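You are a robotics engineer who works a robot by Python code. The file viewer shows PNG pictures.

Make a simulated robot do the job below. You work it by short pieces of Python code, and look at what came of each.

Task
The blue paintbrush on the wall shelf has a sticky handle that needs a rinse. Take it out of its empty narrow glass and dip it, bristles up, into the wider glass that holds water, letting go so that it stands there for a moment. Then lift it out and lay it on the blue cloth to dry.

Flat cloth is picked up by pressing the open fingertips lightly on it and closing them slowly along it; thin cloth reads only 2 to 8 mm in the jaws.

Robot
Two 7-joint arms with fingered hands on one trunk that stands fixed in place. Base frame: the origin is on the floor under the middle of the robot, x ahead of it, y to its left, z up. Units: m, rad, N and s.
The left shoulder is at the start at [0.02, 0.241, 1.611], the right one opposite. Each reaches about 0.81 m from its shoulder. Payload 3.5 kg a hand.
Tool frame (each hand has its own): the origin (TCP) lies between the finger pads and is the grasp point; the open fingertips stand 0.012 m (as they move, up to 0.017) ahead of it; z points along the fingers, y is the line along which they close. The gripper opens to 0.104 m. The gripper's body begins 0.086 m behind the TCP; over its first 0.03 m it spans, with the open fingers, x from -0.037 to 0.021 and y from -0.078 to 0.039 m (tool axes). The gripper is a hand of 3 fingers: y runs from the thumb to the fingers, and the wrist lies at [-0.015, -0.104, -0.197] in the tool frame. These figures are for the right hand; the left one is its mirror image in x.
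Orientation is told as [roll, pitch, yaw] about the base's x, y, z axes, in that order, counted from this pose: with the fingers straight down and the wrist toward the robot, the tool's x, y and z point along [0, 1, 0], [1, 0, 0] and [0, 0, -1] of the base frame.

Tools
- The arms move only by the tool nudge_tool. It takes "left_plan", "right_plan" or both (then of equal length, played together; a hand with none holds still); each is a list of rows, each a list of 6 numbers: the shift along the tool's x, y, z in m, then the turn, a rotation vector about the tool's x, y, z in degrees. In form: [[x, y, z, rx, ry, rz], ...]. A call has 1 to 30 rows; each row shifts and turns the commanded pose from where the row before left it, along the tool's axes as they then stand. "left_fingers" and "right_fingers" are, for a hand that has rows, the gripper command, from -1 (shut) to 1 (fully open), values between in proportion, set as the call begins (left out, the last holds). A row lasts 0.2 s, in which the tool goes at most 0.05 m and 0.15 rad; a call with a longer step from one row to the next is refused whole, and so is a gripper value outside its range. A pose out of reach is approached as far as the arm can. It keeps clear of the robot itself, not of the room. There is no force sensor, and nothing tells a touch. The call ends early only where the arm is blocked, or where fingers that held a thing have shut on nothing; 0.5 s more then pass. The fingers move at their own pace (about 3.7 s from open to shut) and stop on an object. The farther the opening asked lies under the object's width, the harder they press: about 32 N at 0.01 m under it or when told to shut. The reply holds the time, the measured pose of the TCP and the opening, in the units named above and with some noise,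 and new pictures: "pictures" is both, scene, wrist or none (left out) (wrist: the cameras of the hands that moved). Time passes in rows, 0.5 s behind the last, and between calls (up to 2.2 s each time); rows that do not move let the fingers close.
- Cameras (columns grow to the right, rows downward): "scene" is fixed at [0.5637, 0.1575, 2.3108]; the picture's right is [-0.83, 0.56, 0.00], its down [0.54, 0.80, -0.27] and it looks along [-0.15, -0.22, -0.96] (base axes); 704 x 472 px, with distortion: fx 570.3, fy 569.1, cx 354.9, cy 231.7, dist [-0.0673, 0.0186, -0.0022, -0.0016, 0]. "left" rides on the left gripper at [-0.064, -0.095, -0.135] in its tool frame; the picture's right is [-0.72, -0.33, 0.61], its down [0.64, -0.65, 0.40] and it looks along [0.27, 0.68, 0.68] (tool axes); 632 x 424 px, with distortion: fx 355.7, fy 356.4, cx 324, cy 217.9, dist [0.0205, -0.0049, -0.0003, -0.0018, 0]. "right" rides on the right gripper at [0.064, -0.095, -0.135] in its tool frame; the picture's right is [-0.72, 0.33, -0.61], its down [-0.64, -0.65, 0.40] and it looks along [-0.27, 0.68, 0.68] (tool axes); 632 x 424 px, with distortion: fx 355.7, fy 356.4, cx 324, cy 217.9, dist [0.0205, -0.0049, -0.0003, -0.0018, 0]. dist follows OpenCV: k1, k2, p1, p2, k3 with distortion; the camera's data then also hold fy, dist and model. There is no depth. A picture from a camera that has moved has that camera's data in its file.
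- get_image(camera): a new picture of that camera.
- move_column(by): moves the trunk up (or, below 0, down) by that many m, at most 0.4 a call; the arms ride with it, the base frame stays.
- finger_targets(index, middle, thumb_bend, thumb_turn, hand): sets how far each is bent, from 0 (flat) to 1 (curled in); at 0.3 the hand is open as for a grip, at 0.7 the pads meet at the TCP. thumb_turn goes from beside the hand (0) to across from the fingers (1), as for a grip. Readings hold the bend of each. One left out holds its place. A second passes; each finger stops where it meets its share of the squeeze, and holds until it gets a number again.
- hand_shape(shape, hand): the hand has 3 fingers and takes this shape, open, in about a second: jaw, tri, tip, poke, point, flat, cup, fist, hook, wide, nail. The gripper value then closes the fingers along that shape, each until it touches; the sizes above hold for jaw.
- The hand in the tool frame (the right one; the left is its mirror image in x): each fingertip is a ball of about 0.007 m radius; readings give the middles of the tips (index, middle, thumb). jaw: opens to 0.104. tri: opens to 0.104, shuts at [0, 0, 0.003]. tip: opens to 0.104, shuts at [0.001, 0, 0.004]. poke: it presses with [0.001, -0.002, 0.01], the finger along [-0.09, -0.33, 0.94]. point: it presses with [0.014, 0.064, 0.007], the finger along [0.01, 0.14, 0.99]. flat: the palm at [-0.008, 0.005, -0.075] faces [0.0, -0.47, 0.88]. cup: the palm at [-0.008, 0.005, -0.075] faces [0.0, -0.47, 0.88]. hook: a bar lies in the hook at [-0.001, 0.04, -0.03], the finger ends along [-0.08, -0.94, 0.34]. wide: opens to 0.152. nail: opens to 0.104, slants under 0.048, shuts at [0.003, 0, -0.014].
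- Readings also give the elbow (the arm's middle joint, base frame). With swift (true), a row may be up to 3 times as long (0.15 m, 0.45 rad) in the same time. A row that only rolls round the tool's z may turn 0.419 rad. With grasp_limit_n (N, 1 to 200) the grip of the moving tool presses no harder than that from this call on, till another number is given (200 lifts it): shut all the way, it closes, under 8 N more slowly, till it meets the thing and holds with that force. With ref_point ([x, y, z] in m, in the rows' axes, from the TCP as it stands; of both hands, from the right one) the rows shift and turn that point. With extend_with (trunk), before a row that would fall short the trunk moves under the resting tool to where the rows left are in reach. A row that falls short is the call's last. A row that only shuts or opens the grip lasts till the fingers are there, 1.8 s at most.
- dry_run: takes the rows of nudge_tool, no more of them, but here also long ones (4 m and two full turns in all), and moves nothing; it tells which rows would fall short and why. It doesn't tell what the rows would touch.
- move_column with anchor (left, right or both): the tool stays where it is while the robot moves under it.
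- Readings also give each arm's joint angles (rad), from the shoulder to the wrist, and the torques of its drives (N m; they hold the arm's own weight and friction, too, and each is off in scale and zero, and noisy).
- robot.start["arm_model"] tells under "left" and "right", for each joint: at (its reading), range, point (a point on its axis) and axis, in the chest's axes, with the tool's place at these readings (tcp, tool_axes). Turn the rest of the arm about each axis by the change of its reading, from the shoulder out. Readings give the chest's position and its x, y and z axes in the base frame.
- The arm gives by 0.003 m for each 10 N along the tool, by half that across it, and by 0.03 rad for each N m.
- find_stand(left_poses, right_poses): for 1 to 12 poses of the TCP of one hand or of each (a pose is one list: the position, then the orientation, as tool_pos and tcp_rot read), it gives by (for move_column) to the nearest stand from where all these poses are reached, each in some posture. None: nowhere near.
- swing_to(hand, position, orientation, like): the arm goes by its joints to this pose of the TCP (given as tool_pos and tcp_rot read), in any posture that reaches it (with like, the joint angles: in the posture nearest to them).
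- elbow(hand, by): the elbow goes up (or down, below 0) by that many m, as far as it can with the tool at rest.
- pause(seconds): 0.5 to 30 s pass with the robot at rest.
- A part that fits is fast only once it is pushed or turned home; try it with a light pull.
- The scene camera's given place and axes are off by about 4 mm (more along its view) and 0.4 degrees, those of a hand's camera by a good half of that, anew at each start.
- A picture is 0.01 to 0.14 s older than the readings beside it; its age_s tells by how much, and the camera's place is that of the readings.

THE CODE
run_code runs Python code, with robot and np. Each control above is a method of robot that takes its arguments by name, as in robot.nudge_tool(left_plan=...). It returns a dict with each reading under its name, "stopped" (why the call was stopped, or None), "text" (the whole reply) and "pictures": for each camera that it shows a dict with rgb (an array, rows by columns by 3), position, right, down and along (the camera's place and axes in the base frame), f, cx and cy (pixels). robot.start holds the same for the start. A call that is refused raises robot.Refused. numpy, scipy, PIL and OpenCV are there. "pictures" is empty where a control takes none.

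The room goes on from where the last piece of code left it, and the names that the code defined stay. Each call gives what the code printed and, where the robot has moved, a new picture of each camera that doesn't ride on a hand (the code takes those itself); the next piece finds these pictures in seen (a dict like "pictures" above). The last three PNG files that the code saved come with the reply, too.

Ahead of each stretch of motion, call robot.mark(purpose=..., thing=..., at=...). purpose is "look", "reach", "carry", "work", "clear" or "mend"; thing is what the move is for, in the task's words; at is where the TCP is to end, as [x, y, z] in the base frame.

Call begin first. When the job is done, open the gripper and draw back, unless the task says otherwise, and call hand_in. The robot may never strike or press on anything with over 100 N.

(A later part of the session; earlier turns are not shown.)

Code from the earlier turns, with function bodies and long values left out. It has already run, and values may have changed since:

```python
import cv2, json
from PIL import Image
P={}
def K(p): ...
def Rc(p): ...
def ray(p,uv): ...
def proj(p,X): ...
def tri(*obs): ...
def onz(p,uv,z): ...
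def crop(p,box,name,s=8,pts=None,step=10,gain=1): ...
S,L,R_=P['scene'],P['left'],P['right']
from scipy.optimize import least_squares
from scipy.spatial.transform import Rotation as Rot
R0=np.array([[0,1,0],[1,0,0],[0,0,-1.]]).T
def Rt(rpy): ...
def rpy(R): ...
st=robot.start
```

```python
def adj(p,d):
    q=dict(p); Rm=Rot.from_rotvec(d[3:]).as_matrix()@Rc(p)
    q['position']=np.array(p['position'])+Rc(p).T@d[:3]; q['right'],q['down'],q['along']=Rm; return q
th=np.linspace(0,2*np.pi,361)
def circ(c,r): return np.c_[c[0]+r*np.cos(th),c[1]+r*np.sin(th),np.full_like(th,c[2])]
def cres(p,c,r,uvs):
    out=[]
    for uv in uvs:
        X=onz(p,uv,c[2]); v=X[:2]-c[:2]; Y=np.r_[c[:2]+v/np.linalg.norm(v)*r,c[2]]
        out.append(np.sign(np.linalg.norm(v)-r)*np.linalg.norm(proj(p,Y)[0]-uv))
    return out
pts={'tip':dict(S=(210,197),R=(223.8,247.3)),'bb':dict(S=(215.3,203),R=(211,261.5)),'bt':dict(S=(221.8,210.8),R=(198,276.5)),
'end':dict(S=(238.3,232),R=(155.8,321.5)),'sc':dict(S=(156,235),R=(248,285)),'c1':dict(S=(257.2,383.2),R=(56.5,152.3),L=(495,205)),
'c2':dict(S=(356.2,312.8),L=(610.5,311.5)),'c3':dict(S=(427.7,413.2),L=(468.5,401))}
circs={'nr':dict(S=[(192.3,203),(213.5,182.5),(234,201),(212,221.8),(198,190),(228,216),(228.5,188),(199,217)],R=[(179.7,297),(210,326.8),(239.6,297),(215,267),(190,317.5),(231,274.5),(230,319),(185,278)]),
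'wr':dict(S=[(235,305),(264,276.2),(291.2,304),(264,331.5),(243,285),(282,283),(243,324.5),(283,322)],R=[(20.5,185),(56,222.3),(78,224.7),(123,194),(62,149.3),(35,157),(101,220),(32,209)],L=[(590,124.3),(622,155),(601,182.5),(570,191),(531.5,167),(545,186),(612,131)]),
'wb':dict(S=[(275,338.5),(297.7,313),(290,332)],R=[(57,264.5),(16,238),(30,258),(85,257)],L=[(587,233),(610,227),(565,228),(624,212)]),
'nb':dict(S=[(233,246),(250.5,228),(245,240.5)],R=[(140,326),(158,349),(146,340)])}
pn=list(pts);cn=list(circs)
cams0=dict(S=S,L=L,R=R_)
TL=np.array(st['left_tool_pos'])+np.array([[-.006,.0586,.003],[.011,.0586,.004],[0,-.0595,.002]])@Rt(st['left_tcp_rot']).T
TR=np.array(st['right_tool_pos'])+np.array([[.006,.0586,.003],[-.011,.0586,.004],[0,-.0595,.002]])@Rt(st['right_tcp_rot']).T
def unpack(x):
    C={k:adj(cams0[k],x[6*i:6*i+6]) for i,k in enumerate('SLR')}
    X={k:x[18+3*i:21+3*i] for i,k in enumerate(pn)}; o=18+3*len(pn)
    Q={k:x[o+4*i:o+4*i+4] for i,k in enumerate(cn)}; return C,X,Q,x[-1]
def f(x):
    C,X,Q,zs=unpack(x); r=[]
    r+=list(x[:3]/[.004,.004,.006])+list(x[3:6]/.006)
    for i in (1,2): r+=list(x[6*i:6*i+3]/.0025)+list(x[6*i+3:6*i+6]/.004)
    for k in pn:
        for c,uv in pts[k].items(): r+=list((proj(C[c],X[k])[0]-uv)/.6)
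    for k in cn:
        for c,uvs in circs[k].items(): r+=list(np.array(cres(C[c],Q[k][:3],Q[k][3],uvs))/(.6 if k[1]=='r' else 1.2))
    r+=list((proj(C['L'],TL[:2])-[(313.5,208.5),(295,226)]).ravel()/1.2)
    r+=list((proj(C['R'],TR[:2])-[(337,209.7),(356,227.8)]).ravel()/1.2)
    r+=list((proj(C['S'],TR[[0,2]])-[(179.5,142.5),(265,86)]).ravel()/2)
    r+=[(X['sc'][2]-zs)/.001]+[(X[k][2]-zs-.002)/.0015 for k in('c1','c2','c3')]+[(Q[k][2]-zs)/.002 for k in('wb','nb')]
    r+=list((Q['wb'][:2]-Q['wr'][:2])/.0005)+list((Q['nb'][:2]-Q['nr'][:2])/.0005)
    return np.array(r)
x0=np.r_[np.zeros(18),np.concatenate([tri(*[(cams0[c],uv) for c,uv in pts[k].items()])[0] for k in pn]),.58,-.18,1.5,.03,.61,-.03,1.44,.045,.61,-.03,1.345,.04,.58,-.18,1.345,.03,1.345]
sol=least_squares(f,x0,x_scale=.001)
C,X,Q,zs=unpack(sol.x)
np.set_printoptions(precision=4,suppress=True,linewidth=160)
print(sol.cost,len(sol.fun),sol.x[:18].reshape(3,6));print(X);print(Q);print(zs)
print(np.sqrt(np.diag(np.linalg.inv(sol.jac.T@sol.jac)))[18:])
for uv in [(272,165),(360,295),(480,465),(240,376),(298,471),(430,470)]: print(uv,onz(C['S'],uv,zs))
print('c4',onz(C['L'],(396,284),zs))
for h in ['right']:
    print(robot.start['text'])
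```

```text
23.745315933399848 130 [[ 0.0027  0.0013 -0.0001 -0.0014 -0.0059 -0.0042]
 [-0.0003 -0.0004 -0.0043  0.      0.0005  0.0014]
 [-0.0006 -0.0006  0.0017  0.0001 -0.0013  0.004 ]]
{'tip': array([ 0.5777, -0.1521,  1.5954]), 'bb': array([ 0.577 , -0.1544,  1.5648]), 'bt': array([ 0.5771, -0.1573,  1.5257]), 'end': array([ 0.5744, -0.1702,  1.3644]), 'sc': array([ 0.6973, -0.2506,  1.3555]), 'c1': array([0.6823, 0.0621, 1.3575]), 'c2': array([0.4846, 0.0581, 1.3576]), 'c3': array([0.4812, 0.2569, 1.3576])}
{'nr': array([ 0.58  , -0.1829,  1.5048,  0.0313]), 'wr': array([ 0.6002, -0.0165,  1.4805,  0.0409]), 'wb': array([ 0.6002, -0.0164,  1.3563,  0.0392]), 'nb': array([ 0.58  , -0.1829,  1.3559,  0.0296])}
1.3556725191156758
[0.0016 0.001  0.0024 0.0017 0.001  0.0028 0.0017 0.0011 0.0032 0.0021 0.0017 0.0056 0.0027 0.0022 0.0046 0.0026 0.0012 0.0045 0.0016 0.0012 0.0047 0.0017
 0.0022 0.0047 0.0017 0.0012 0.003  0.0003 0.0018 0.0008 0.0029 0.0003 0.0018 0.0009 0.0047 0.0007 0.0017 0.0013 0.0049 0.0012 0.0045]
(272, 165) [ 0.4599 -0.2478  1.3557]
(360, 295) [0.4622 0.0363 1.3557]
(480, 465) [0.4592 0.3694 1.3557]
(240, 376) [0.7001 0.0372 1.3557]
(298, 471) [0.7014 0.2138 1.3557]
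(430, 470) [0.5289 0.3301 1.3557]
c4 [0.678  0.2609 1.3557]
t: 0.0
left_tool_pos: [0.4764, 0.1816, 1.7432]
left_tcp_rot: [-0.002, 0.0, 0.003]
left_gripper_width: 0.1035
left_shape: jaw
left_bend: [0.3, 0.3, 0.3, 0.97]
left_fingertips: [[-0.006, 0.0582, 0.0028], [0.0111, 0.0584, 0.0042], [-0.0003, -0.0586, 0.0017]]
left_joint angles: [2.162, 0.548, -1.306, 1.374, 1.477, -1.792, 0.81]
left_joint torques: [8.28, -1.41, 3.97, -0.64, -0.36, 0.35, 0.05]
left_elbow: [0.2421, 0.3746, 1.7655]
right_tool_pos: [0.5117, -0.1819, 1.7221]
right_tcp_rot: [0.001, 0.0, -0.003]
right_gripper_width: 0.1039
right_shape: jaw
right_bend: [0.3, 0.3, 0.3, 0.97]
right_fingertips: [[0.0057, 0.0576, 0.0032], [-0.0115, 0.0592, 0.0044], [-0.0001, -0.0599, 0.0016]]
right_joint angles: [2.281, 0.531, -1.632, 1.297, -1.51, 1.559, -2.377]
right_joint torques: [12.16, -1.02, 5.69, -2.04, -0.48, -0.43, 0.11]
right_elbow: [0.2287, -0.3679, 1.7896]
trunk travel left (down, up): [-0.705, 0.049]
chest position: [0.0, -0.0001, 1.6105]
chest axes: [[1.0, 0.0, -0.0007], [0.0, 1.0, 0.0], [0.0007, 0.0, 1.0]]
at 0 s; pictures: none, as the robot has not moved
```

```python
from scipy.spatial.transform import Slerp
from scipy.interpolate import CubicSpline
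# water level and inner bottom of the wide glass
for name,obs in {'water':dict(R=[(60,189.5),(57,251.5),(103,218),(28,201),(30,243)],L=[(590,164),(585,219.5),(550,184),(610,211)],S=[(247,311),(271,287.5),(271,334.5)]),
                 'floor':dict(R=[(60,200),(35,206),(90,210),(97,220)],L=[(590,174.8),(560,187),(575,178)],S=[(250,311),(271,291.5)])}.items():
    s=least_squares(lambda v:np.concatenate([cres(C[c],np.r_[Q['wr'][:2],v[0]],v[1],u) for c,u in obs.items()]),[1.38,.037],x_scale=.001);print(name,s.x,s.fun)
AM=robot.start['arm_model']['right']; chest=np.array([0,0,1.6105])
def fk(q,full=False):
    Rm=np.eye(3);t=np.zeros(3);js=[]
    for i in range(7):
        p=np.array(AM['point'][i]);a=np.array(AM['axis'][i]);a=a/np.linalg.norm(a)
        js.append(Rm@p+t+chest)
        Ri=Rot.from_rotvec(a*(q[i]-AM['at'][i])).as_matrix()
        t=t+Rm@(p-Ri@p);Rm=Rm@Ri
    out=(Rm@np.array(AM['tcp'])+t+chest,Rm@np.array(AM['tool_axes']).T)
    return out+(np.array(js),) if full else out
lo,hi=np.array(AM['range']).T
def ik(p,Rm,q0):
    def g(q):
        a,b=fk(q);return np.r_[(a-p)*10,Rot.from_matrix(b@Rm.T).as_rotvec()*2,(q-q0)*.03]
    s=least_squares(g,np.clip(q0,lo+1e-3,hi-1e-3),bounds=(lo,hi));return s.x,np.linalg.norm(s.fun[:3])/10
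def unit(v): v=np.array(v,float);return v/np.linalg.norm(v)
def frame(ax,psi):
    x=unit(ax);z=np.array([np.cos(np.radians(psi)),np.sin(np.radians(psi)),0]);z=unit(z-x*(z@x));return np.c_[x,np.cross(z,x),z]
def rows_from(p0,Ra,poses):
    rows=[]
    for p,Rb in poses:
        rows.append([float(v) for v in np.r_[Ra.T@(p-p0),np.degrees(Rot.from_matrix(Ra.T@Rb).as_rotvec())]]);p0,Ra=p,Rb
    return rows
def slerp(Ra,Rb,s): return Ra@Rot.from_rotvec(s*Rot.from_matrix(Ra.T@Rb).as_rotvec()).as_matrix()
def ease(n,a=.25):
    t=(np.arange(n)+.5)/n; v=np.minimum(1,np.minimum(t,1-t)/a); return np.cumsum(v)/v.sum()
def bez(cp,s):
    cp=[np.array(c,float) for c in cp]
    while len(cp)>1: cp=[a*(1-s)+b*s for a,b in zip(cp[:-1],cp[1:])]
    return cp[0]
def lim(rows): r=np.array(rows);return np.linalg.norm(r[:,:3],axis=1).max(),np.radians(np.linalg.norm(r[:,3:],axis=1).max())
bax=unit(X['tip']-X['end']); G=X['bt']+bax*(1.544-X['bt'][2])/bax[2]; print(bax,G)
Rg=frame(bax,40)
p0=np.array(st['right_tool_pos']);Ra=Rt(st['right_tcp_rot'])
pre=G-Rg[:,2]*.07
print(np.degrees(Rot.from_matrix(Ra.T@Rg).magnitude()))
poses=[(bez([p0,[.49,-.22,1.62],pre],s),slerp(Ra,Rg,s)) for s in ease(22)]
rows=rows_from(p0,Ra,poses);print(lim(rows))
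q=np.array(st['right_joint angles'])
for p,Rm in poses[1::2]:
    q,e=ik(p,Rm,q);print(p,q,round(e,4),fk(q,True)[2][3])
print(robot.dry_run(right_plan=rows)['text'])
Rw=frame([0,np.sin(.3),np.cos(.3)],40)
Rl=Rt([0,0,np.radians(45)])
key=[(pre,Rg),(G,Rg),(G+[0,0,.17],Rg),(np.array([.6,.02,1.70]),Rw),(np.array([.6,.035,1.535]),Rw),(np.array([.6,.04,1.68]),Rw),(np.array([.56,.18,1.52]),slerp(Rw,Rl,.8)),(np.array([.537,.204,1.37]),Rl)]
pp,RR=key[0]
for p,Rm in key[1:]:
    for s in np.linspace(.2,1,5): q,e=ik(pp+(p-pp)*s,slerp(RR,Rm,s),q)
    pp,RR=p,Rm;print(p,q,round(e,4),fk(q,True)[2][[3,5]].ravel())
print(robot.dry_run(right_plan=rows_from(p0,Ra,key))['text'])
```

```text
water [1.3975 0.0384] [ 0.3599 -0.2774 -0.624  -0.0584  1.7186  0.4603 -0.4318 -0.4292 -0.5054 -0.1385  0.4616 -1.0041]
floor [1.3701 0.0382] [ 0.3244 -0.3417  1.1351  0.229   0.352  -1.1398 -0.493   0.1754 -0.384 ]
[0.0145 0.0782 0.9968] [ 0.5773 -0.1559  1.544 ]
96.15713299980135
(np.float64(0.012312492401402551), np.float64(0.10143321028225775))
[ 0.5108 -0.1835  1.7176] [ 2.274   0.566  -1.6297  1.3469 -1.5179  1.5334 -2.3298] 0.0 [ 0.227  -0.3781  1.7838]
[ 0.5083 -0.1882  1.7044] [ 2.2538  0.6653 -1.6226  1.4874 -1.5471  1.4589 -2.198 ] 0.0 [ 0.2187 -0.4042  1.7703]
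[ 0.5053 -0.1947  1.6829] [ 2.2111  0.8154 -1.6163  1.6929 -1.6236  1.3328 -1.9857] 0.0 [ 0.2033 -0.4405  1.7455]
[ 0.5035 -0.2003  1.6601] [ 2.149   0.9599 -1.6167  1.8861 -1.7535  1.1952 -1.7468] 0.0 [ 0.1853 -0.4711  1.7168]
[ 0.5033 -0.2043  1.6382] [ 2.0641  1.0801 -1.6207  2.0481 -1.9433  1.0686 -1.4832] 0.0 [ 0.1681 -0.4931  1.6885]
[ 0.5048 -0.2066  1.6172] [ 1.9456  1.1689 -1.6202  2.1771 -2.2063  0.9708 -1.1772] 0.0 [ 0.1548 -0.5069  1.662 ]
[ 0.5078 -0.2071  1.5971] [ 1.788   1.216  -1.6083  2.2681 -2.5385  0.9276 -0.8274] 0.0 [ 0.1488 -0.5134  1.6378]
[ 0.5125 -0.206   1.5778] [ 1.363   1.2018 -1.314   2.3142 -2.8623  0.984  -0.5816] 0.0002 [ 0.1533 -0.5118  1.5898]
[ 0.5182 -0.2036  1.5611] [ 0.3532  0.0718  0.0961  2.301  -2.8623  1.1819 -1.8573] 0.0031 [ 0.1508 -0.2649  1.3383]
[ 0.5222 -0.2014  1.5515] [ 0.3501 -0.4014  0.3248  2.2819 -2.8623  1.1114 -2.2983] 0.003 [ 0.1421 -0.1311  1.3557]
[ 0.5237 -0.2006  1.5483] [ 0.322  -0.4014  0.3079  2.272  -2.8623  1.0541 -2.2685] 0.0029 [ 0.1349 -0.1306  1.3526]
right hand would fall short: row 17, 19, 20 (row 17: joint 5 at its end (1 is at the shoulder); short by 0.009 m and 0.087 rad; another posture of the arm reaches the last pose; with extend_with the robot looks for a place from which the rows are in reach)
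right fingertips at the last pose, as now bent (base frame): [[0.563, -0.242, 1.558], [0.565, -0.244, 1.541], [0.487, -0.154, 1.546]]
[ 0.5773 -0.1559  1.544 ] [ 0.3952 -0.4014  0.2464  2.0245 -2.8623  0.8596 -2.2942] 0.0071 [ 0.1537 -0.1291  1.3625  0.3645 -0.2257  1.5192]
[ 0.5773 -0.1559  1.714 ] [ 2.2865  0.7704 -2.1156  2.0358 -2.8029  1.0366  0.1595] 0.0 [ 0.206  -0.433   1.7525  0.3589 -0.2033  1.7058]
[0.6  0.02 1.7 ] [ 2.2012  0.18   -2.0493  1.6836 -2.6432  1.2281  0.068 ] 0.0 [ 0.2712 -0.2695  1.7775  0.3808 -0.0246  1.698 ]
[0.6   0.035 1.535] [ 1.9561 -0.0086 -2.3081  1.6537 -2.8623  1.3735  0.4282] 0.0 [ 0.3066 -0.2167  1.7059  0.3808 -0.0095  1.533 ]
[0.6  0.04 1.68] [ 2.2349  0.069  -2.1517  1.6484 -2.6093  1.214   0.189 ] 0.0 [ 0.268  -0.2374  1.7846  0.3808 -0.0046  1.678 ]
[0.56 0.18 1.52] [ 1.952  -0.174  -1.9856  0.9723 -1.4019  0.5914 -2.3471] 0.0002 [ 0.2958 -0.1625  1.7086  0.4615  0.0616  1.6822]
[0.537 0.204 1.37 ] [ 1.4912 -0.4014 -1.6319  0.5525 -1.7244  0.841  -2.9108] 0.0039 [ 0.2855 -0.0963  1.5876  0.4689  0.114   1.5655]
right hand would fall short: row 1, 2, 3, 4, 5, 6, 8 (row 1: joint 5 at its end (1 is at the shoulder); short by 0.035 m and 0.332 rad; no clear posture reaches the last pose from here; it does with the tool turned by [0.192, -0.192, 0.0] rad about the base axes; with extend_with the robot looks for a place from which the rows are in reach)
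right fingertips at the last pose, as now bent (base frame): [[0.573, 0.25, 1.368], [0.586, 0.238, 1.367], [0.495, 0.163, 1.369]]
at 0 s; pictures: scene
```

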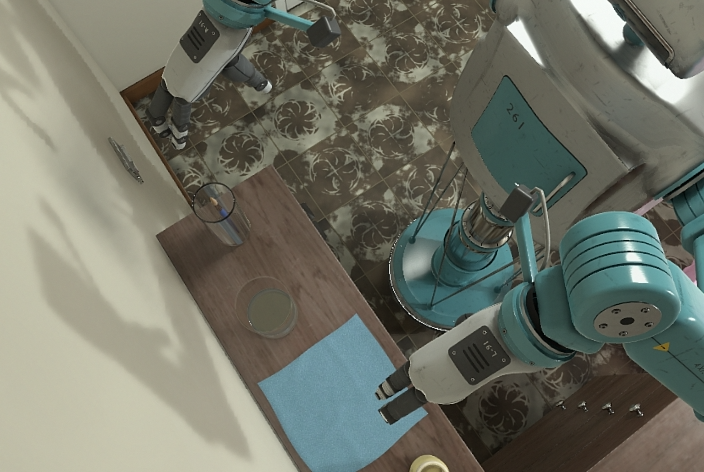

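```python
AMs=robot.start['arm_model']
def fk(q,full=False,h='right'):
    AM=AMs[h];Rm=np.eye(3);t=np.zeros(3);js=[]
    Rs=Rot.from_rotvec(np.array(AM['axis'])*(np.array(q)-AM['at'])[:,None]).as_matrix()
    for i in range(7):
        p=np.array(AM['point'][i]);js.append(Rm@p+t+chest);Ri=Rs[i]
        t=t+Rm@(p-Ri@p);Rm=Rm@Ri
    out=(Rm@np.array(AM['tcp'])+t+chest,Rm@np.array(AM['tool_axes']).T)
    return out+(np.array(js),) if full else out
def ik(p,Rm,q0,h='right'):
    def g(q):
        a,b=fk(q,h=h);return np.r_[(a-p)*10,Rot.from_matrix(b@Rm.T).as_rotvec()*2,(q-q0)*.03]
    s=least_squares(g,np.clip(q0,lo+1e-3,hi-1e-3),bounds=(lo,hi));return s.x,np.linalg.norm(s.fun[:3])/10
Fl=np.diag([-1,-1,1.])
for h in ['right','left']:
  p0=np.array(st[h+'_tool_pos']);Ra=Rt(st[h+'_tcp_rot'])
  for psi in ([0,20,40,55,70,85,100] if h=='right' else [-20,-40,-55,-70,-90]):
    Rg=frame(bax,psi);Rw=frame([0,np.sin(.3),np.cos(.3)],psi)
    if h=='left': Rg=Rg@Fl;Rw=Rw@Fl
    pre=G-Rg[:,2]*.06
    key=[(pre,Rg),(G,Rg),(G+[0,0,.17],Rg),(np.array([.6,.02,1.70]),Rw),(np.array([.6,.035,1.54]),Rw),(np.array([.6,.04,1.68]),Rw)]
    print(h,psi,robot.dry_run(**{h+'_plan':rows_from(p0,Ra,key)})['text'].split('\n')[0])
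    q=np.array(st[h+'_joint angles']);pp,RR=p0,Ra
    for p,Rm in key:
        for s in np.linspace(.125,1,8): q,e=ik(pp+(p-pp)*s,slerp(RR,Rm,s),q,h)
        pp,RR=p,Rm;print('    ',q,round(e,4),fk(q,True,h)[2][3])
```

```text
right 0 every row is in reach
     [ 2.0608  0.0523 -2.3987  1.9918 -2.3465  2.0071  0.914 ] 0.0 [ 0.2966 -0.2369  1.7341]
     [ 2.0249  0.0344 -2.4447  1.7557 -2.4093  1.8355  0.8016] 0.0 [ 0.3011 -0.2325  1.7233]
     [ 2.383   0.1445 -2.2962  1.7593 -2.2752  1.7086  0.4594] 0.0 [ 0.2413 -0.2627  1.8163]
     [ 2.161  -0.3948 -2.3017  1.1019 -2.247   1.7238  0.1564] 0.0 [ 0.2552 -0.1048  1.745 ]
     [ 1.6077 -0.4014 -2.1617  0.921  -2.7681  1.8873  0.1724] 0.0 [ 0.2888 -0.1007  1.6044]
     [ 1.9057 -0.3536 -2.0006  0.9978 -2.6784  1.8635 -0.0294] 0.0 [ 0.2827 -0.1116  1.6893]
right 20 every row is in reach
     [ 2.1084  0.3762 -2.4885  2.2392 -2.8623  1.8008  0.7821] 0.0 [ 0.2781 -0.3351  1.7379]
     [ 2.053   0.3044 -2.453   1.9918 -2.8407  1.6464  0.7331] 0.0 [ 0.29   -0.3135  1.7269]
     [ 2.4288  0.4167 -2.2964  1.9829 -2.5582  1.4218  0.4117] 0.0 [ 0.2204 -0.343   1.8133]
     [ 2.2648 -0.1291 -2.204   1.4912 -2.4104  1.5081  0.2116] 0.0 [ 0.2585 -0.1788  1.7869]
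     [ 1.9304 -0.2822 -2.376   1.4065 -2.5446  1.6289  0.4559] 0.0 [ 0.2933 -0.1374  1.6912]
     [ 2.2097 -0.1938 -2.2057  1.4309 -2.4171  1.5304  0.2227] 0.0 [ 0.2642 -0.1598  1.7707]
right 40 right hand would fall short: row 1, 2, 3 (row 1: joint 5 at its end (1 is at the shoulder); short by 0.035 m and 0.332 rad; another posture of the arm reaches the last pose; with extend_with the robot looks for a place from which the rows are in reach)
     [ 0.3297 -0.4014  0.2973  2.2387 -2.8623  1.0261 -2.272 ] 0.0036 [ 0.137  -0.1304  1.3536]
     [ 0.3952 -0.4014  0.2464  2.0245 -2.8623  0.8596 -2.2943] 0.0071 [ 0.1537 -0.1291  1.3625]
     [ 2.3154  0.7572 -2.1529  2.0358 -2.8035  1.0278  0.1885] 0.0 [ 0.204  -0.4303  1.7586]
     [ 2.2242  0.1679 -2.0781  1.6836 -2.6292  1.2148  0.0937] 0.0 [ 0.2679 -0.2662  1.7828]
     [ 1.9593  0.0022 -2.2922  1.6581 -2.8623  1.3725  0.4107] 0.0 [ 0.3064 -0.2196  1.7072]
     [ 2.2264  0.0745 -2.141   1.6484 -2.6151  1.2195  0.1789] 0.0 [ 0.2693 -0.2389  1.7827]
right 55 right hand would fall short: row 5, 6 (row 5: joint 5 at its end (1 is at the shoulder); short by 0.088 m and 0.0 rad; another posture of the arm reaches the last pose; with extend_with the robot looks for a place from which the rows are in reach)
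     [ 0.4871  0.8891 -0.4424  2.1065 -2.8623  0.6185 -0.8993] 0.0001 [ 0.1364 -0.467   1.4463]
     [ 0.5383  0.5641 -0.4033  1.9845 -2.8623  0.7175 -1.1755] 0.0 [ 0.1765 -0.3922  1.4   ]
     [ 1.0167  0.5558 -0.4091  1.9554 -2.6079  1.1018 -1.1988] 0.0 [ 0.2569 -0.39    1.4949]
     [ 1.4659  0.3313 -1.0886  1.7033 -2.8623  1.1569 -0.8353] 0.0 [ 0.3133 -0.3146  1.593 ]
     [ 2.2042 -0.0897 -2.5656  1.7152 -2.8623  1.0074  0.7335] 0.0044 [ 0.2753 -0.198   1.7681]
     [ 2.4815  0.0012 -2.5052  1.6845 -2.74    0.7225  0.6098] 0.0 [ 0.2232 -0.2239  1.8346]
right 70 every row is in reach
     [ 0.9562  1.138  -1.0057  1.8477 -2.2525  0.1298 -1.1836] 0.0001 [ 0.1502 -0.5042  1.5374]
     [ 0.878   0.9144 -0.8657  1.8153 -2.443   0.2967 -1.1337] 0.0 [ 0.1868 -0.4661  1.4962]
     [ 1.3365  0.906  -0.9009  1.7801 -2.0513  0.6013 -1.2538] 0.0 [ 0.2223 -0.464   1.5805]
     [ 1.4847  0.4143 -1.0488  1.6074 -2.4732  0.8777 -1.1043] 0.0 [ 0.3063 -0.3392  1.6002]
     [ 1.048   0.3674 -0.9868  1.6585 -2.8623  0.7324 -1.0813] 0.0001 [ 0.2793 -0.3265  1.4794]
     [ 1.3615  0.3178 -0.9382  1.6034 -2.5804  0.9303 -1.1682] 0.0 [ 0.3109 -0.3128  1.5661]
right 85 every row is in reach
     [ 1.0452  1.0142 -1.0013  1.4956 -0.6061  0.4715 -2.8496] 0.0 [ 0.1834 -0.4838  1.5336]
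     [ 1.1261  0.9364 -1.1376  1.5608 -0.695   0.306  -2.7481] 0.0 [ 0.2055 -0.468   1.5354]
     [ 1.7092  0.9473 -1.4274  1.5198 -0.8349  0.41   -2.2541] 0.0 [ 0.2167 -0.4688  1.642 ]
     [ 2.1076  0.4527 -1.9949  1.3896 -1.1053  0.1564 -1.7393] 0.0 [ 0.2689 -0.3489  1.7449]
     [ 2.0086  0.2997 -2.3888  1.4743 -0.9541 -0.3425 -1.8134] 0.0 [ 0.2951 -0.3109  1.7162]
     [ 2.1531  0.3709 -2.1369  1.3982 -1.0049  0.0321 -1.7434] 0.0 [ 0.2706 -0.3273  1.7571]
right 100 every row is in reach
     [ 1.1771  0.7782 -0.9862  1.0008 -0.5492  0.9911 -3.002 ] 0.0 [ 0.24   -0.4352  1.5363]
     [ 1.1407  0.776  -1.0223  1.213  -0.5844  0.7872 -2.9352] 0.0 [ 0.2375 -0.4343  1.5272]
     [ 1.5404  0.767  -1.1119  1.1625 -0.6783  0.869  -2.5647] 0.0 [ 0.2553 -0.4313  1.6161]
     [ 1.7339  0.3817 -1.3592  1.0233 -0.9196  0.7188 -2.3598] 0.0 [ 0.3055 -0.3268  1.6636]
     [ 1.4169  0.409  -1.3595  1.1507 -0.9534  0.5034 -2.5518] 0.0 [ 0.3054 -0.3347  1.5723]
     [ 1.7052  0.3548 -1.3809  1.0441 -0.9393  0.6589 -2.3483] 0.0 [ 0.3093 -0.3189  1.6551]
left -20 left hand would fall short: row 2, 3 (row 2: joint 2, 7 at its end (1 is at the shoulder); short by 0.03 m and 0.0 rad; another posture of the arm reaches the last pose; with extend_with the robot looks for a place from which the rows are in reach)
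     [ 1.0893 -0.3638 -1.3543  1.2766 -0.5733 -1.8272  3.002 ] 0.0001 [0.2638 0.1069 1.4901]
     [ 1.1171 -0.4014 -1.2558  1.0616 -0.5749 -1.5839  3.002 ] 0.0101 [0.2639 0.0975 1.5015]
     [ 1.6886 -0.4014 -1.3544  1.0093  0.0146 -1.6763  3.002 ] 0.0086 [0.2841 0.0968 1.648 ]
     [ 1.4361  0.0587 -1.1244  1.5755 -0.1394 -1.7734  3.002 ] 0.0 [0.3215 0.2323 1.5822]
     [ 0.9165  0.0671 -1.0278  1.6303 -0.591  -1.5615  3.002 ] 0.0 [0.2691 0.2362 1.4381]
     [ 1.174  -0.0051 -0.8699  1.6526 -0.4245 -1.6893  2.7565] 0.0 [0.3052 0.217  1.5111]
left -40 every row is in reach
     [ 1.099  -0.0318 -1.3817  1.6478 -0.447  -1.5341  3.002 ] 0.0 [0.2902 0.2027 1.4787]
     [ 1.0982 -0.1945 -1.2876  1.3128 -0.4946 -1.3358  3.002 ] 0.0 [0.2824 0.1551 1.4854]
     [ 1.3999 -0.2748 -1.0497  1.306  -0.2521 -1.4244  2.7245] 0.0 [0.3018 0.1347 1.5764]
     [ 1.1805  0.1781 -0.8815  1.7794 -0.1827 -1.3702  2.782 ] 0.0 [0.3051 0.2721 1.513 ]
     [ 0.8264  0.2759 -0.9727  1.7783 -0.5022 -1.1413  3.002 ] 0.0 [0.2492 0.2998 1.4214]
     [ 1.1     0.2273 -0.8483  1.8332 -0.2025 -1.3316  2.7656] 0.0 [0.2948 0.2875 1.492 ]
left -55 every row is in reach
     [ 1.0653  0.1653 -1.3143  1.7455 -0.3838 -1.1567  2.9758] 0.0 [0.2878 0.2627 1.4706]
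     [ 1.1108 -0.017  -1.2974  1.4476 -0.3991 -1.0471  3.002 ] 0.0 [0.2933 0.2077 1.4838]
     [ 1.4256 -0.0745 -1.1092  1.4508 -0.0294 -1.17    2.7396] 0.0 [0.3176 0.1924 1.5799]
     [ 1.2057  0.3827 -0.9475  1.8089 -0.0054 -1.0118  2.8569] 0.0 [0.2955 0.3315 1.5232]
     [ 0.78    0.396  -0.9061  1.7675 -0.4275 -0.7424  3.002 ] 0.0 [0.2344 0.336  1.4189]
     [ 1.1066  0.4182 -0.883   1.8463 -0.0235 -0.9648  2.8124] 0.0 [0.2827 0.3427 1.4994]
left -70 every row is in reach
     [ 0.8326  0.1851 -0.9511  1.691  -0.1745 -0.6437  2.5253] 0.0 [0.2537 0.273  1.4204]
     [ 0.8945 -0.0055 -0.9562  1.4514 -0.2483 -0.5963  2.5423] 0.0 [0.2655 0.2154 1.4347]
     [ 1.281  -0.0318 -0.9015  1.4636  0.1457 -0.8557  2.4028] 0.0 [0.3133 0.2084 1.5417]
     [ 1.0559  0.3769 -0.7264  1.7223  0.292  -0.6189  2.4497] 0.0 [0.2808 0.3338 1.4876]
     [ 0.6731  0.3609 -0.6679  1.6444  0.0548 -0.2749  2.4338] 0.0 [0.2175 0.3304 1.399 ]
     [ 1.0026  0.4378 -0.7196  1.745   0.3032 -0.5622  2.4491] 0.0 [0.2686 0.3512 1.4774]
left -90 every row is in reach
     [ 1.064   0.299  -1.1097  1.3794  1.0585 -0.1152  1.6043] 0.0 [0.2848 0.3048 1.4781]
     [ 1.0322  0.0939 -1.0138  1.2503  0.9175 -0.1795  1.5997] 0.0 [0.2875 0.2445 1.4684]
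     [ 1.3062  0.0325 -0.8447  1.2742  0.9085 -0.5084  1.7338] 0.0 [0.3166 0.2288 1.5499]
     [ 1.0831  0.3692 -0.6557  1.4222  1.6205 -0.3961  1.149 ] 0.0 [0.2847 0.333  1.4959]
     [ 0.7087  0.2114 -0.386   1.2975  1.927  -0.5659  0.423 ] 0.0 [0.2336 0.2932 1.4022]
     [ 1.0068  0.3779 -0.5787  1.4301  1.6949 -0.4446  1.0231] 0.0 [0.2747 0.3372 1.4779]
at 0 s; pictures: scene
```

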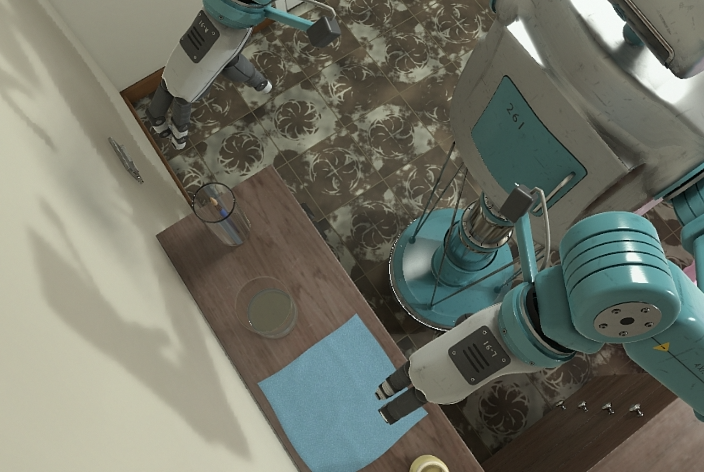

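```python
o,d=ray(C['S'],(125,160));w=o+d*(.70-o[0])/d[0];print('wall thing',w,proj(C['R'],w))
for uv in [(109,138),(143,182)]:
    o,d=ray(C['S'],uv);print(o+d*(.70-o[0])/d[0])
crop(S,(85,115,165,200),'a.png',8)
h='right';p0=np.array(st[h+'_tool_pos']);Ra=Rt(st[h+'_tcp_rot'])
cc=np.array([.5815,.1595,1.358])
for psi in [80,85,90,95]:
  for yaw,tilt in [(45,10),(45,15),(35,10)]:
    Rg=frame(bax,psi);Rw=frame([0,np.sin(.33),np.cos(.33)],psi)
    pre=G-Rg[:,2]*.055
    Rl=Rt([0,0,np.radians(yaw)])@Rot.from_rotvec([-np.radians(tilt),0,0]).as_matrix()
    pl=cc+Rl[:,0]*.063+[-.005,-.005,.014]
    key=[(bez([p0,[.56,-.25,1.60],pre],s),slerp(Ra,Rg,s)) for s in (.25,.5,.75,1)]+[(G,Rg),(G+[0,0,.17],Rg),(np.array([.6,.02,1.70]),Rw),(np.array([.6,.038,1.54]),Rw),(np.array([.6,.05,1.68]),Rw),(np.array([.58,.17,1.58]),slerp(Rw,Rl,.4)),(pl+[0,0,.08],Rl),(pl,Rl)]
    print(psi,yaw,tilt,Rl[:,2],robot.dry_run(**{h+'_plan':rows_from(p0,Ra,key)})['text'].split('\n')[0])
    if (yaw,tilt)!=(45,10): continue
    q=np.array(st[h+'_joint angles']);pp,RR=p0,Ra
    for p,Rm in key:
        for s in np.linspace(.25,1,4): q,e=ik(pp+(p-pp)*s,slerp(RR,Rm,s),q,h)
        pp,RR=p,Rm;print('    ',q,round(e,4),fk(q,True,h)[2][[3,5]].ravel())
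```

```text
wall thing [ 0.7    -0.5245  1.1581] [[303.4327 383.6598]]
[ 0.7    -0.565   1.1997]
[ 0.7    -0.4972  1.0818]
80 45 10 [ 0.1228  0.1228 -0.9848] every row is in reach
     [ 2.098   0.8194 -1.5794  1.492  -1.47    1.2525 -2.2456] 0.0 [ 0.2162 -0.4413  1.7244  0.421  -0.2904  1.841 ]
     [ 1.8725  1.0239 -1.5368  1.5925 -1.3672  0.8893 -2.2159] 0.0 [ 0.1928 -0.4832  1.6653  0.4286 -0.3576  1.7487]
     [ 1.5801  1.1244 -1.4596  1.6304 -1.1146  0.5104 -2.3453] 0.0 [ 0.1759 -0.5003  1.6151  0.4314 -0.3912  1.6486]
     [ 1.0431  1.0667 -1.0487  1.6291 -0.6954  0.2892 -2.7365] 0.0 [ 0.1719 -0.4926  1.5385  0.4306 -0.3865  1.5492]
     [ 1.196   0.9826 -1.2661  1.6548 -0.7748  0.1295 -2.6222] 0.0 [ 0.2001 -0.4763  1.5489  0.4402 -0.3325  1.5448]
     [ 1.944   0.9726 -1.7544  1.6158 -0.7979  0.2133 -2.1743] 0.0 [ 0.2018 -0.4739  1.676   0.4402 -0.3325  1.7147]
     [ 2.346   0.3186 -2.3594  1.4683 -0.633  -0.0661 -1.9404] 0.0 [ 0.2434 -0.3158  1.8009  0.4612 -0.1502  1.7424]
     [ 2.0944  0.2136 -2.498   1.5478 -0.6116 -0.4576 -2.0312] 0.0 [ 0.2899 -0.2877  1.7399  0.4612 -0.1322  1.5824]
     [ 2.3349  0.2155 -2.4087  1.4595 -0.5435 -0.1491 -1.9572] 0.0 [ 0.2504 -0.2863  1.8018  0.4612 -0.1202  1.7223]
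     [ 2.1326 -0.0986 -2.3175  1.139  -0.7843  0.0752 -2.1944] 0.0 [ 0.2827 -0.1899  1.7528  0.4751  0.0001  1.6807]
     [ 2.0004 -0.3425 -2.301   0.9691 -1.0237  0.4087 -2.6951] 0.0 [ 0.2797 -0.1191  1.7085  0.4456  0.0915  1.6281]
     [ 1.8567 -0.4014 -2.4376  0.9377 -1.1511  0.2723 -2.5528] 0.0 [ 0.2856 -0.1056  1.6658  0.4457  0.0915  1.5481]
80 45 15 [ 0.183   0.183  -0.9659] every row is in reach
80 35 10 [ 0.1422  0.0996 -0.9848] every row is in reach
85 45 10 [ 0.1228  0.1228 -0.9848] every row is in reach
     [ 2.0918  0.8104 -1.5729  1.4646 -1.4465  1.2627 -2.2811] 0.0 [ 0.2183 -0.4393  1.7243  0.4253 -0.2927  1.8425]
     [ 1.8553  1.0013 -1.5145  1.5329 -1.2984  0.9247 -2.3047] 0.0 [ 0.1988 -0.4791  1.6645  0.4383 -0.3629  1.7509]
     [ 1.5401  1.0837 -1.3967  1.5363 -0.986   0.6077 -2.5022] 0.0 [ 0.1862 -0.4938  1.6104  0.4468 -0.3998  1.6505]
     [ 1.0758  1.0165 -1.0503  1.5027 -0.5673  0.4482 -2.8744] 0.0 [ 0.1851 -0.4839  1.5376  0.4513 -0.3984  1.5498]
     [ 1.1486  0.9423 -1.1716  1.5608 -0.6407  0.2963 -2.7895] 0.0 [ 0.2058 -0.469   1.5392  0.4561 -0.3438  1.5454]
     [ 1.7429  0.9497 -1.4772  1.5197 -0.7791  0.3946 -2.292 ] 0.0 [ 0.2154 -0.4692  1.6472  0.4561 -0.3438  1.7154]
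     [ 2.145   0.4337 -2.0427  1.3799 -0.9822  0.1608 -1.8408] 0.0 [ 0.2659 -0.3441  1.754   0.4779 -0.1616  1.7463]
     [ 2.0041  0.3046 -2.3569  1.4719 -0.8928 -0.296  -1.9057] 0.0 [ 0.2952 -0.3117  1.7154  0.4779 -0.1436  1.5863]
     [ 2.1817  0.3248 -2.1733  1.3764 -0.8665  0.0384 -1.8504] 0.0 [ 0.2696 -0.3144  1.7655  0.4778 -0.1315  1.7262]
     [ 1.9942 -0.0198 -2.0689  1.069  -1.039   0.252  -2.1919] 0.0 [ 0.3001 -0.2094  1.7217  0.4866 -0.0039  1.6851]
     [ 1.9402 -0.2976 -2.1746  0.969  -1.2361  0.4798 -2.6174] 0.0 [ 0.2884 -0.1295  1.6969  0.4456  0.0915  1.6281]
     [ 1.8138 -0.3592 -2.3329  0.9378 -1.335   0.3318 -2.484 ] 0.0 [ 0.2918 -0.1151  1.6575  0.4457  0.0915  1.5481]
85 45 15 [ 0.183   0.183  -0.9659] every row is in reach
85 35 10 [ 0.1422  0.0996 -0.9848] every row is in reach
90 45 10 [ 0.1228  0.1228 -0.9848] every row is in reach
     [ 2.0857  0.8006 -1.5665  1.4364 -1.424   1.2742 -2.3162] 0.0 [ 0.2206 -0.437   1.7242  0.4298 -0.2948  1.8439]
     [ 1.8393  0.9754 -1.4926  1.4705 -1.2377  0.9662 -2.3871] 0.0 [ 0.2053 -0.4742  1.6638  0.4483 -0.3677  1.7529]
     [ 1.5159  1.0361 -1.3499  1.4355 -0.8971  0.7123 -2.6201] 0.0 [ 0.1978 -0.4858  1.607   0.4627 -0.4074  1.6522]
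     [ 1.1194  0.9571 -1.0637  1.3628 -0.5041  0.6102 -2.949 ] 0.0 [ 0.2008 -0.4726  1.5383  0.473  -0.4085  1.5503]
     [ 1.1486  0.9003 -1.1381  1.4567 -0.5614  0.4524 -2.8849] 0.0 [ 0.2145 -0.4606  1.5363  0.4729 -0.3537  1.546 ]
     [ 1.6523  0.9033 -1.3412  1.4134 -0.7007  0.5464 -2.4242] 0.0 [ 0.2274 -0.4601  1.634   0.4729 -0.3537  1.7159]
     [ 1.954   0.4641 -1.7421  1.2757 -0.9837  0.3789 -2.0437] 0.0 [ 0.2837 -0.3503  1.7115  0.4956 -0.1715  1.7496]
     [ 1.729   0.4489 -1.8988  1.3808 -1.0915  0.0397 -2.0629] 0.0 [ 0.3014 -0.347   1.646   0.4956 -0.1534  1.5897]
     [ 1.9638  0.3939 -1.8251  1.2767 -0.9937  0.2841 -1.9851] 0.0 [ 0.2899 -0.3306  1.7146  0.4956 -0.1414  1.7296]
     [ 1.8703  0.0061 -1.8431  0.9871 -1.1266  0.4179 -2.322 ] 0.0 [ 0.3106 -0.2147  1.6922  0.4985 -0.0073  1.6893]
     [ 1.89   -0.2678 -2.0754  0.9688 -1.3753  0.5389 -2.5849] 0.0 [ 0.2942 -0.1365  1.6865  0.4457  0.0915  1.6281]
     [ 1.761  -0.317  -2.215   0.9378 -1.4963  0.4015 -2.4536] 0.0 [ 0.2977 -0.1247  1.6464  0.4457  0.0915  1.5481]
90 45 15 [ 0.183   0.183  -0.9659] every row is in reach
90 35 10 [ 0.1422  0.0996 -0.9848] every row is in reach
95 45 10 [ 0.1228  0.1228 -0.9848] every row is in reach
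     [ 2.0797  0.7899 -1.5602  1.4075 -1.4025  1.287  -2.3509] 0.0 [ 0.223  -0.4346  1.7241  0.4343 -0.2967  1.8454]
     [ 1.825   0.9466 -1.472   1.4051 -1.1848  1.0127 -2.4635] 0.0 [ 0.2123 -0.4686  1.6634  0.4585 -0.3719  1.7549]
     [ 1.5039  0.9821 -1.3152  1.3267 -0.8346  0.822  -2.7134] 0.0 [ 0.2106 -0.476   1.605   0.4791 -0.4137  1.6538]
     [ 1.1654  0.8851 -1.0754  1.2054 -0.4746  0.7778 -2.9972] 0.0 [ 0.2189 -0.458   1.54    0.4954 -0.4166  1.5506]
     [ 1.1645  0.8518 -1.123   1.3416 -0.5163  0.608  -2.9441] 0.0 [ 0.2253 -0.4504  1.5357  0.4906 -0.362   1.5464]
     [ 1.608   0.8473 -1.2606  1.2953 -0.6367  0.6942 -2.5273] 0.0 [ 0.2397 -0.4485  1.6274  0.4906 -0.362   1.7163]
     [ 1.8509  0.4342 -1.5717  1.1525 -0.9018  0.5492 -2.2397] 0.0 [ 0.2946 -0.3414  1.6895  0.5142 -0.1798  1.7525]
     [ 1.5518  0.4507 -1.601   1.2729 -0.9738  0.2904 -2.3783] 0.0 [ 0.3039 -0.3461  1.6042  0.5142 -0.1617  1.5925]
     [ 1.8359  0.3774 -1.6143  1.1579 -0.9284  0.472  -2.2   ] 0.0 [ 0.3011 -0.325   1.6855  0.5142 -0.1497  1.7325]
     [ 1.8026 -0.0118 -1.7136  0.8901 -1.0931  0.5394 -2.4826] 0.0 [ 0.3142 -0.2086  1.6758  0.5106 -0.01    1.6932]
     [ 1.8703 -0.2578 -2.0375  0.9687 -1.4236  0.5618 -2.5776] 0.0 [ 0.2963 -0.1389  1.6823  0.4457  0.0915  1.6281]
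     [ 1.7399 -0.3026 -2.1701  0.9379 -1.5495  0.4281 -2.4504] 0.0 [ 0.2996 -0.128   1.6418  0.4457  0.0915  1.5481]
95 45 15 [ 0.183   0.183  -0.9659] every row is in reach
95 35 10 [ 0.1422  0.0996 -0.9848] every row is in reach
at 0 s; pictures: scene, a.png
```

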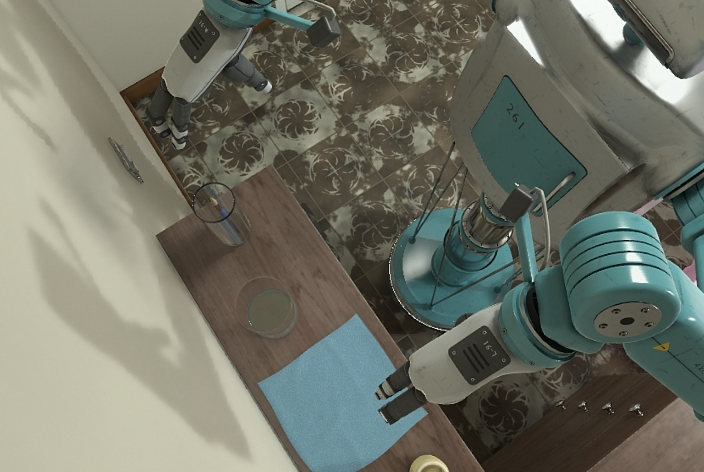

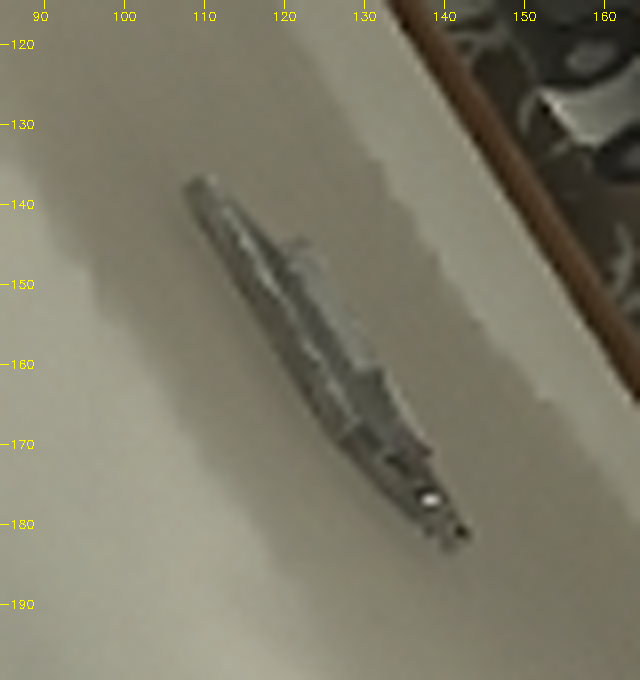

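```python
print('room corner',onz(C['S'],(135,100),0))
dS,dL,dR=sol.x[:6],sol.x[6:12],sol.x[12:18]
cmd=[np.array([.5114,-.1817,1.7225]),Rt([0.001,0,-0.002])]
def fing(w): return float(np.clip(-1+2*w/.104,-1,1))
def go(poses,w=None,pics='wrist',**kw):
    global last
    rows=rows_from(cmd[0],cmd[1],poses)
    a=dict(right_plan=rows,pictures=pics,**kw)
    if w is not None: a['right_fingers']=fing(w)
    last=r=robot.nudge_tool(**a)
    cmd[0],cmd[1]=poses[-1]
    print('t',r['t'],'stopped',r['stopped'],'cmd',cmd[0],'err',np.array(r['right_tool_pos'])-cmd[0],Rot.from_matrix(Rt(r['right_tcp_rot'])@cmd[1].T).as_rotvec())
    print('\n'.join(l for l in r['text'].split('\n') if not l.startswith('left_')))
    return r
Rg=frame(bax,90);pre=G-Rg[:,2]*.045
p0,Ra=cmd
poses=[(bez([p0,[.555,-.23,1.64],pre-Rg[:,2]*.04+[0,0,.01],pre],s),slerp(Ra,Rg,min(1,s*1.05))) for s in ease(16)]
rows=rows_from(p0,Ra,poses);print(lim(rows))
for p,Rm in poses: print(p,(p+Rm@[0,.06,.012]),(p+Rm@[0,-.06,.012]))
t=robot.dry_run(right_plan=rows)['text'];print(t)
if t.startswith('every') and lim(rows)[1]<.15:
    robot.mark(purpose='reach',thing='blue paintbrush',at=[float(v) for v in G])
    r=go(poses,.05)
    W1=adj(r['pictures']['right'],dR)
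    crop(W1,(0,0,632,424),'a.png',2,pts=proj(W1,[X['tip'],X['bb'],X['bt'],X['end']]),step=50)
```

```text
room corner [ 0.6629 -1.4498  0.    ]
(np.float64(0.022886058991588295), np.float64(0.13050737058959047))
[ 0.5128 -0.1832  1.7199] [ 0.5728 -0.1831  1.7079] [ 0.4528 -0.1829  1.7079]
[ 0.5167 -0.1875  1.7122] [ 0.5767 -0.1869  1.7002] [ 0.4567 -0.1866  1.7003]
[ 0.5231 -0.1943  1.6994] [ 0.5831 -0.1927  1.6875] [ 0.4631 -0.1923  1.6876]
[ 0.5314 -0.2027  1.6818] [ 0.5914 -0.1997  1.6701] [ 0.4714 -0.1993  1.6704]
[ 0.5401 -0.2107  1.6622] [ 0.6001 -0.2063  1.6509] [ 0.4801 -0.2058  1.6513]
[ 0.5479 -0.217   1.6434] [ 0.6079 -0.2112  1.6327] [ 0.4879 -0.2107  1.6333]
[ 0.5548 -0.2215  1.6256] [ 0.6147 -0.2145  1.6157] [ 0.4947 -0.214   1.6164]
[ 0.5608 -0.2243  1.609 ] [ 0.6207 -0.216   1.6   ] [ 0.5007 -0.2156  1.601 ]
[ 0.5658 -0.2252  1.5939] [ 0.6258 -0.2159  1.586 ] [ 0.5058 -0.2155  1.5871]
[ 0.57   -0.2243  1.5804] [ 0.6299 -0.2141  1.5737] [ 0.51   -0.2137  1.575 ]
[ 0.5732 -0.2214  1.5688] [ 0.6332 -0.2104  1.5635] [ 0.5132 -0.2102  1.5649]
[ 0.5755 -0.2165  1.5593] [ 0.6355 -0.205   1.5554] [ 0.5155 -0.2049  1.557 ]
[ 0.5768 -0.2106  1.5529] [ 0.6368 -0.1988  1.5503] [ 0.5168 -0.1987  1.5519]
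[ 0.5773 -0.2055  1.5495] [ 0.6372 -0.1935  1.5477] [ 0.5173 -0.1935  1.5494]
[ 0.5774 -0.202   1.548 ] [ 0.6374 -0.19    1.5461] [ 0.5174 -0.19    1.5479]
[ 0.5774 -0.2007  1.5475] [ 0.6374 -0.1888  1.5457] [ 0.5174 -0.1888  1.5475]
every row is in reach
right fingertips at the last pose, as now bent (base frame): [[0.636, -0.197, 1.553], [0.636, -0.198, 1.536], [0.519, -0.199, 1.549]]
t 3.7 stopped None cmd [ 0.5774 -0.2007  1.5475] err [ 0.    -0.001  0.001] [ 0.0055  0.0005 -0.0001]
t: 3.7
right_tool_pos: [0.5774, -0.2017, 1.5485]
right_tcp_rot: [1.498, 0.015, 0.0]
right_gripper_width: 0.0491
right_shape: jaw
right_bend: [0.51, 0.51, 0.51, 1.0]
right_fingertips: [[0.0065, 0.0319, 0.0036], [-0.0109, 0.0327, 0.0045], [0.0001, -0.0324, 0.0029]]
right_joint angles: [1.044, 0.918, -0.941, 1.381, -0.648, 0.614, -2.854]
right_joint torques: [11.83, 3.41, 6.88, 1.74, 0.25, -0.16, 0.1]
right_elbow: [0.2046, -0.4642, 1.5262]
right joints allow a turn about the tool's z of: [1.571, -0.175]
trunk travel left (down, up): [-0.705, 0.049]
chest position: [0.0005, -0.0005, 1.6117]
chest axes: [[1.0, 0.0, -0.0007], [0.0, 1.0, 0.0001], [0.0007, -0.0001, 1.0]]
at 4 s; pictures: scene, a.png
```

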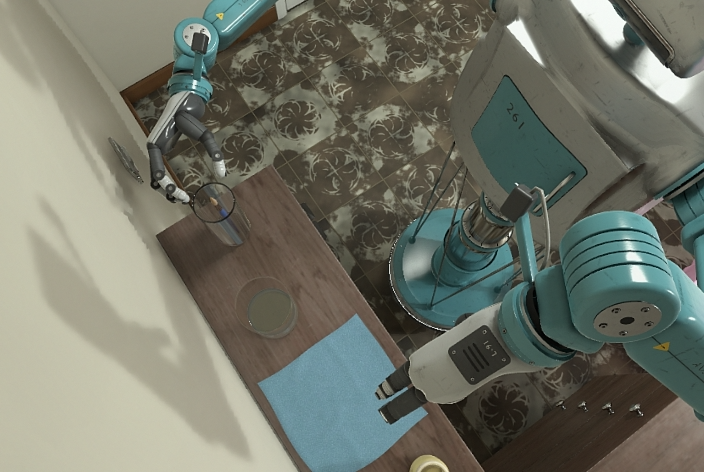

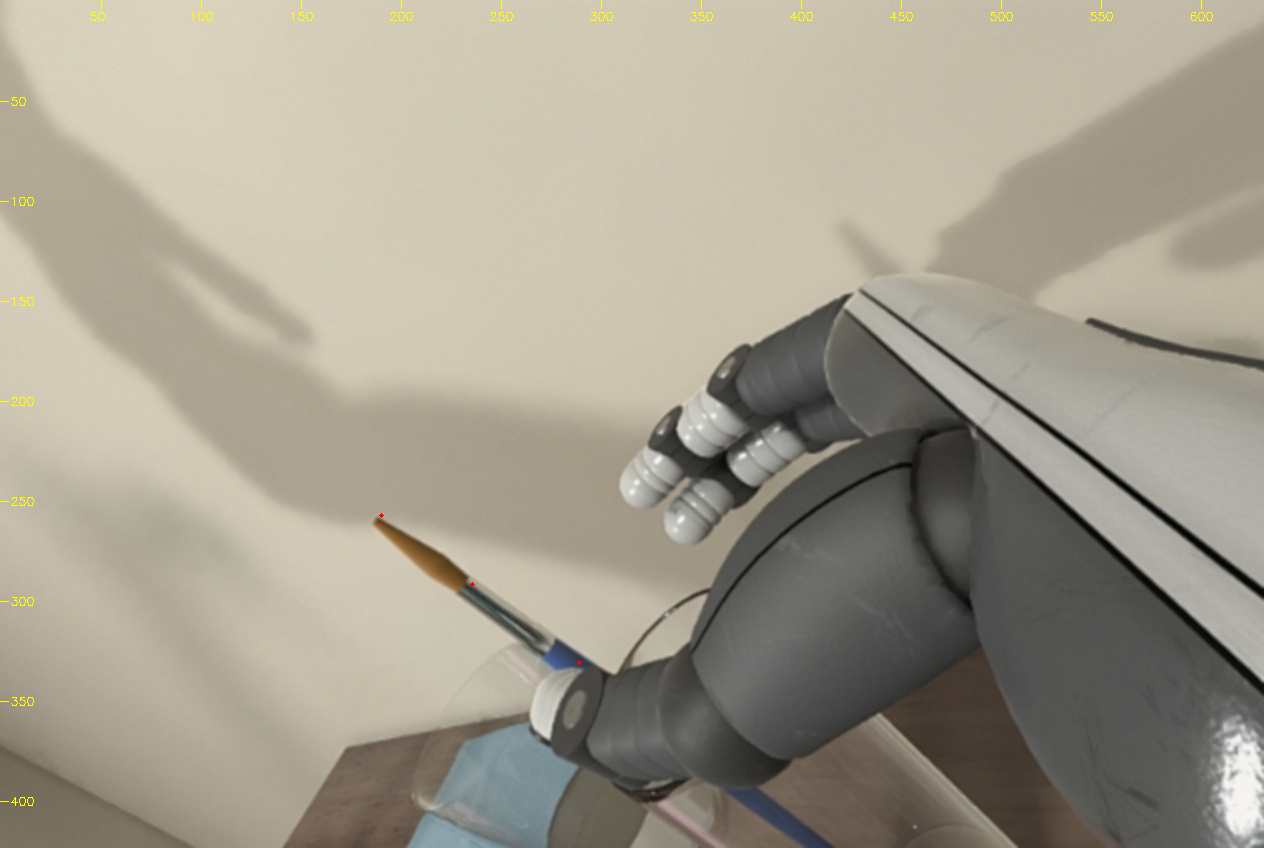

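```python
def still(cam,n=4):
    ps=[robot.get_image(camera=cam)['pictures'][cam] for _ in range(n)]
    q=dict(ps[0])
    for k in ('position','right','down','along'): q[k]=np.mean([p[k] for p in ps],0)
    q['rgb']=np.mean([p['rgb'] for p in ps],0).astype(np.uint8);return q
W1raw=still('right');W1=adj(W1raw,dR);S1=adj(still('scene'),dS)
print(W1raw['position'],r['pictures']['right']['position'])
def tips(r): return np.array(r['right_tool_pos'])+np.array(r['right_fingertips'])@Rt(r['right_tcp_rot']).T
crop(W1,(170,210,370,370),'a.png',6,pts=np.r_[proj(W1,[X['tip'],X['bb'],X['bt']]),proj(W1,tips(r)),proj(W1,circ(Q['nr'],Q['nr'][3])[::15]),proj(W1,circ(Q['wr'],Q['wr'][3])[::15])])
crop(S1,(150,140,260,250),'b.png',9,pts=np.r_[proj(S1,[X['tip'],X['bb'],X['bt']]),proj(S1,tips(r))],gain=1.3)
```

```text
[ 0.4849 -0.331   1.6236] [ 0.4849 -0.331   1.6236]
at 4 s; pictures: a.png, b.png
```

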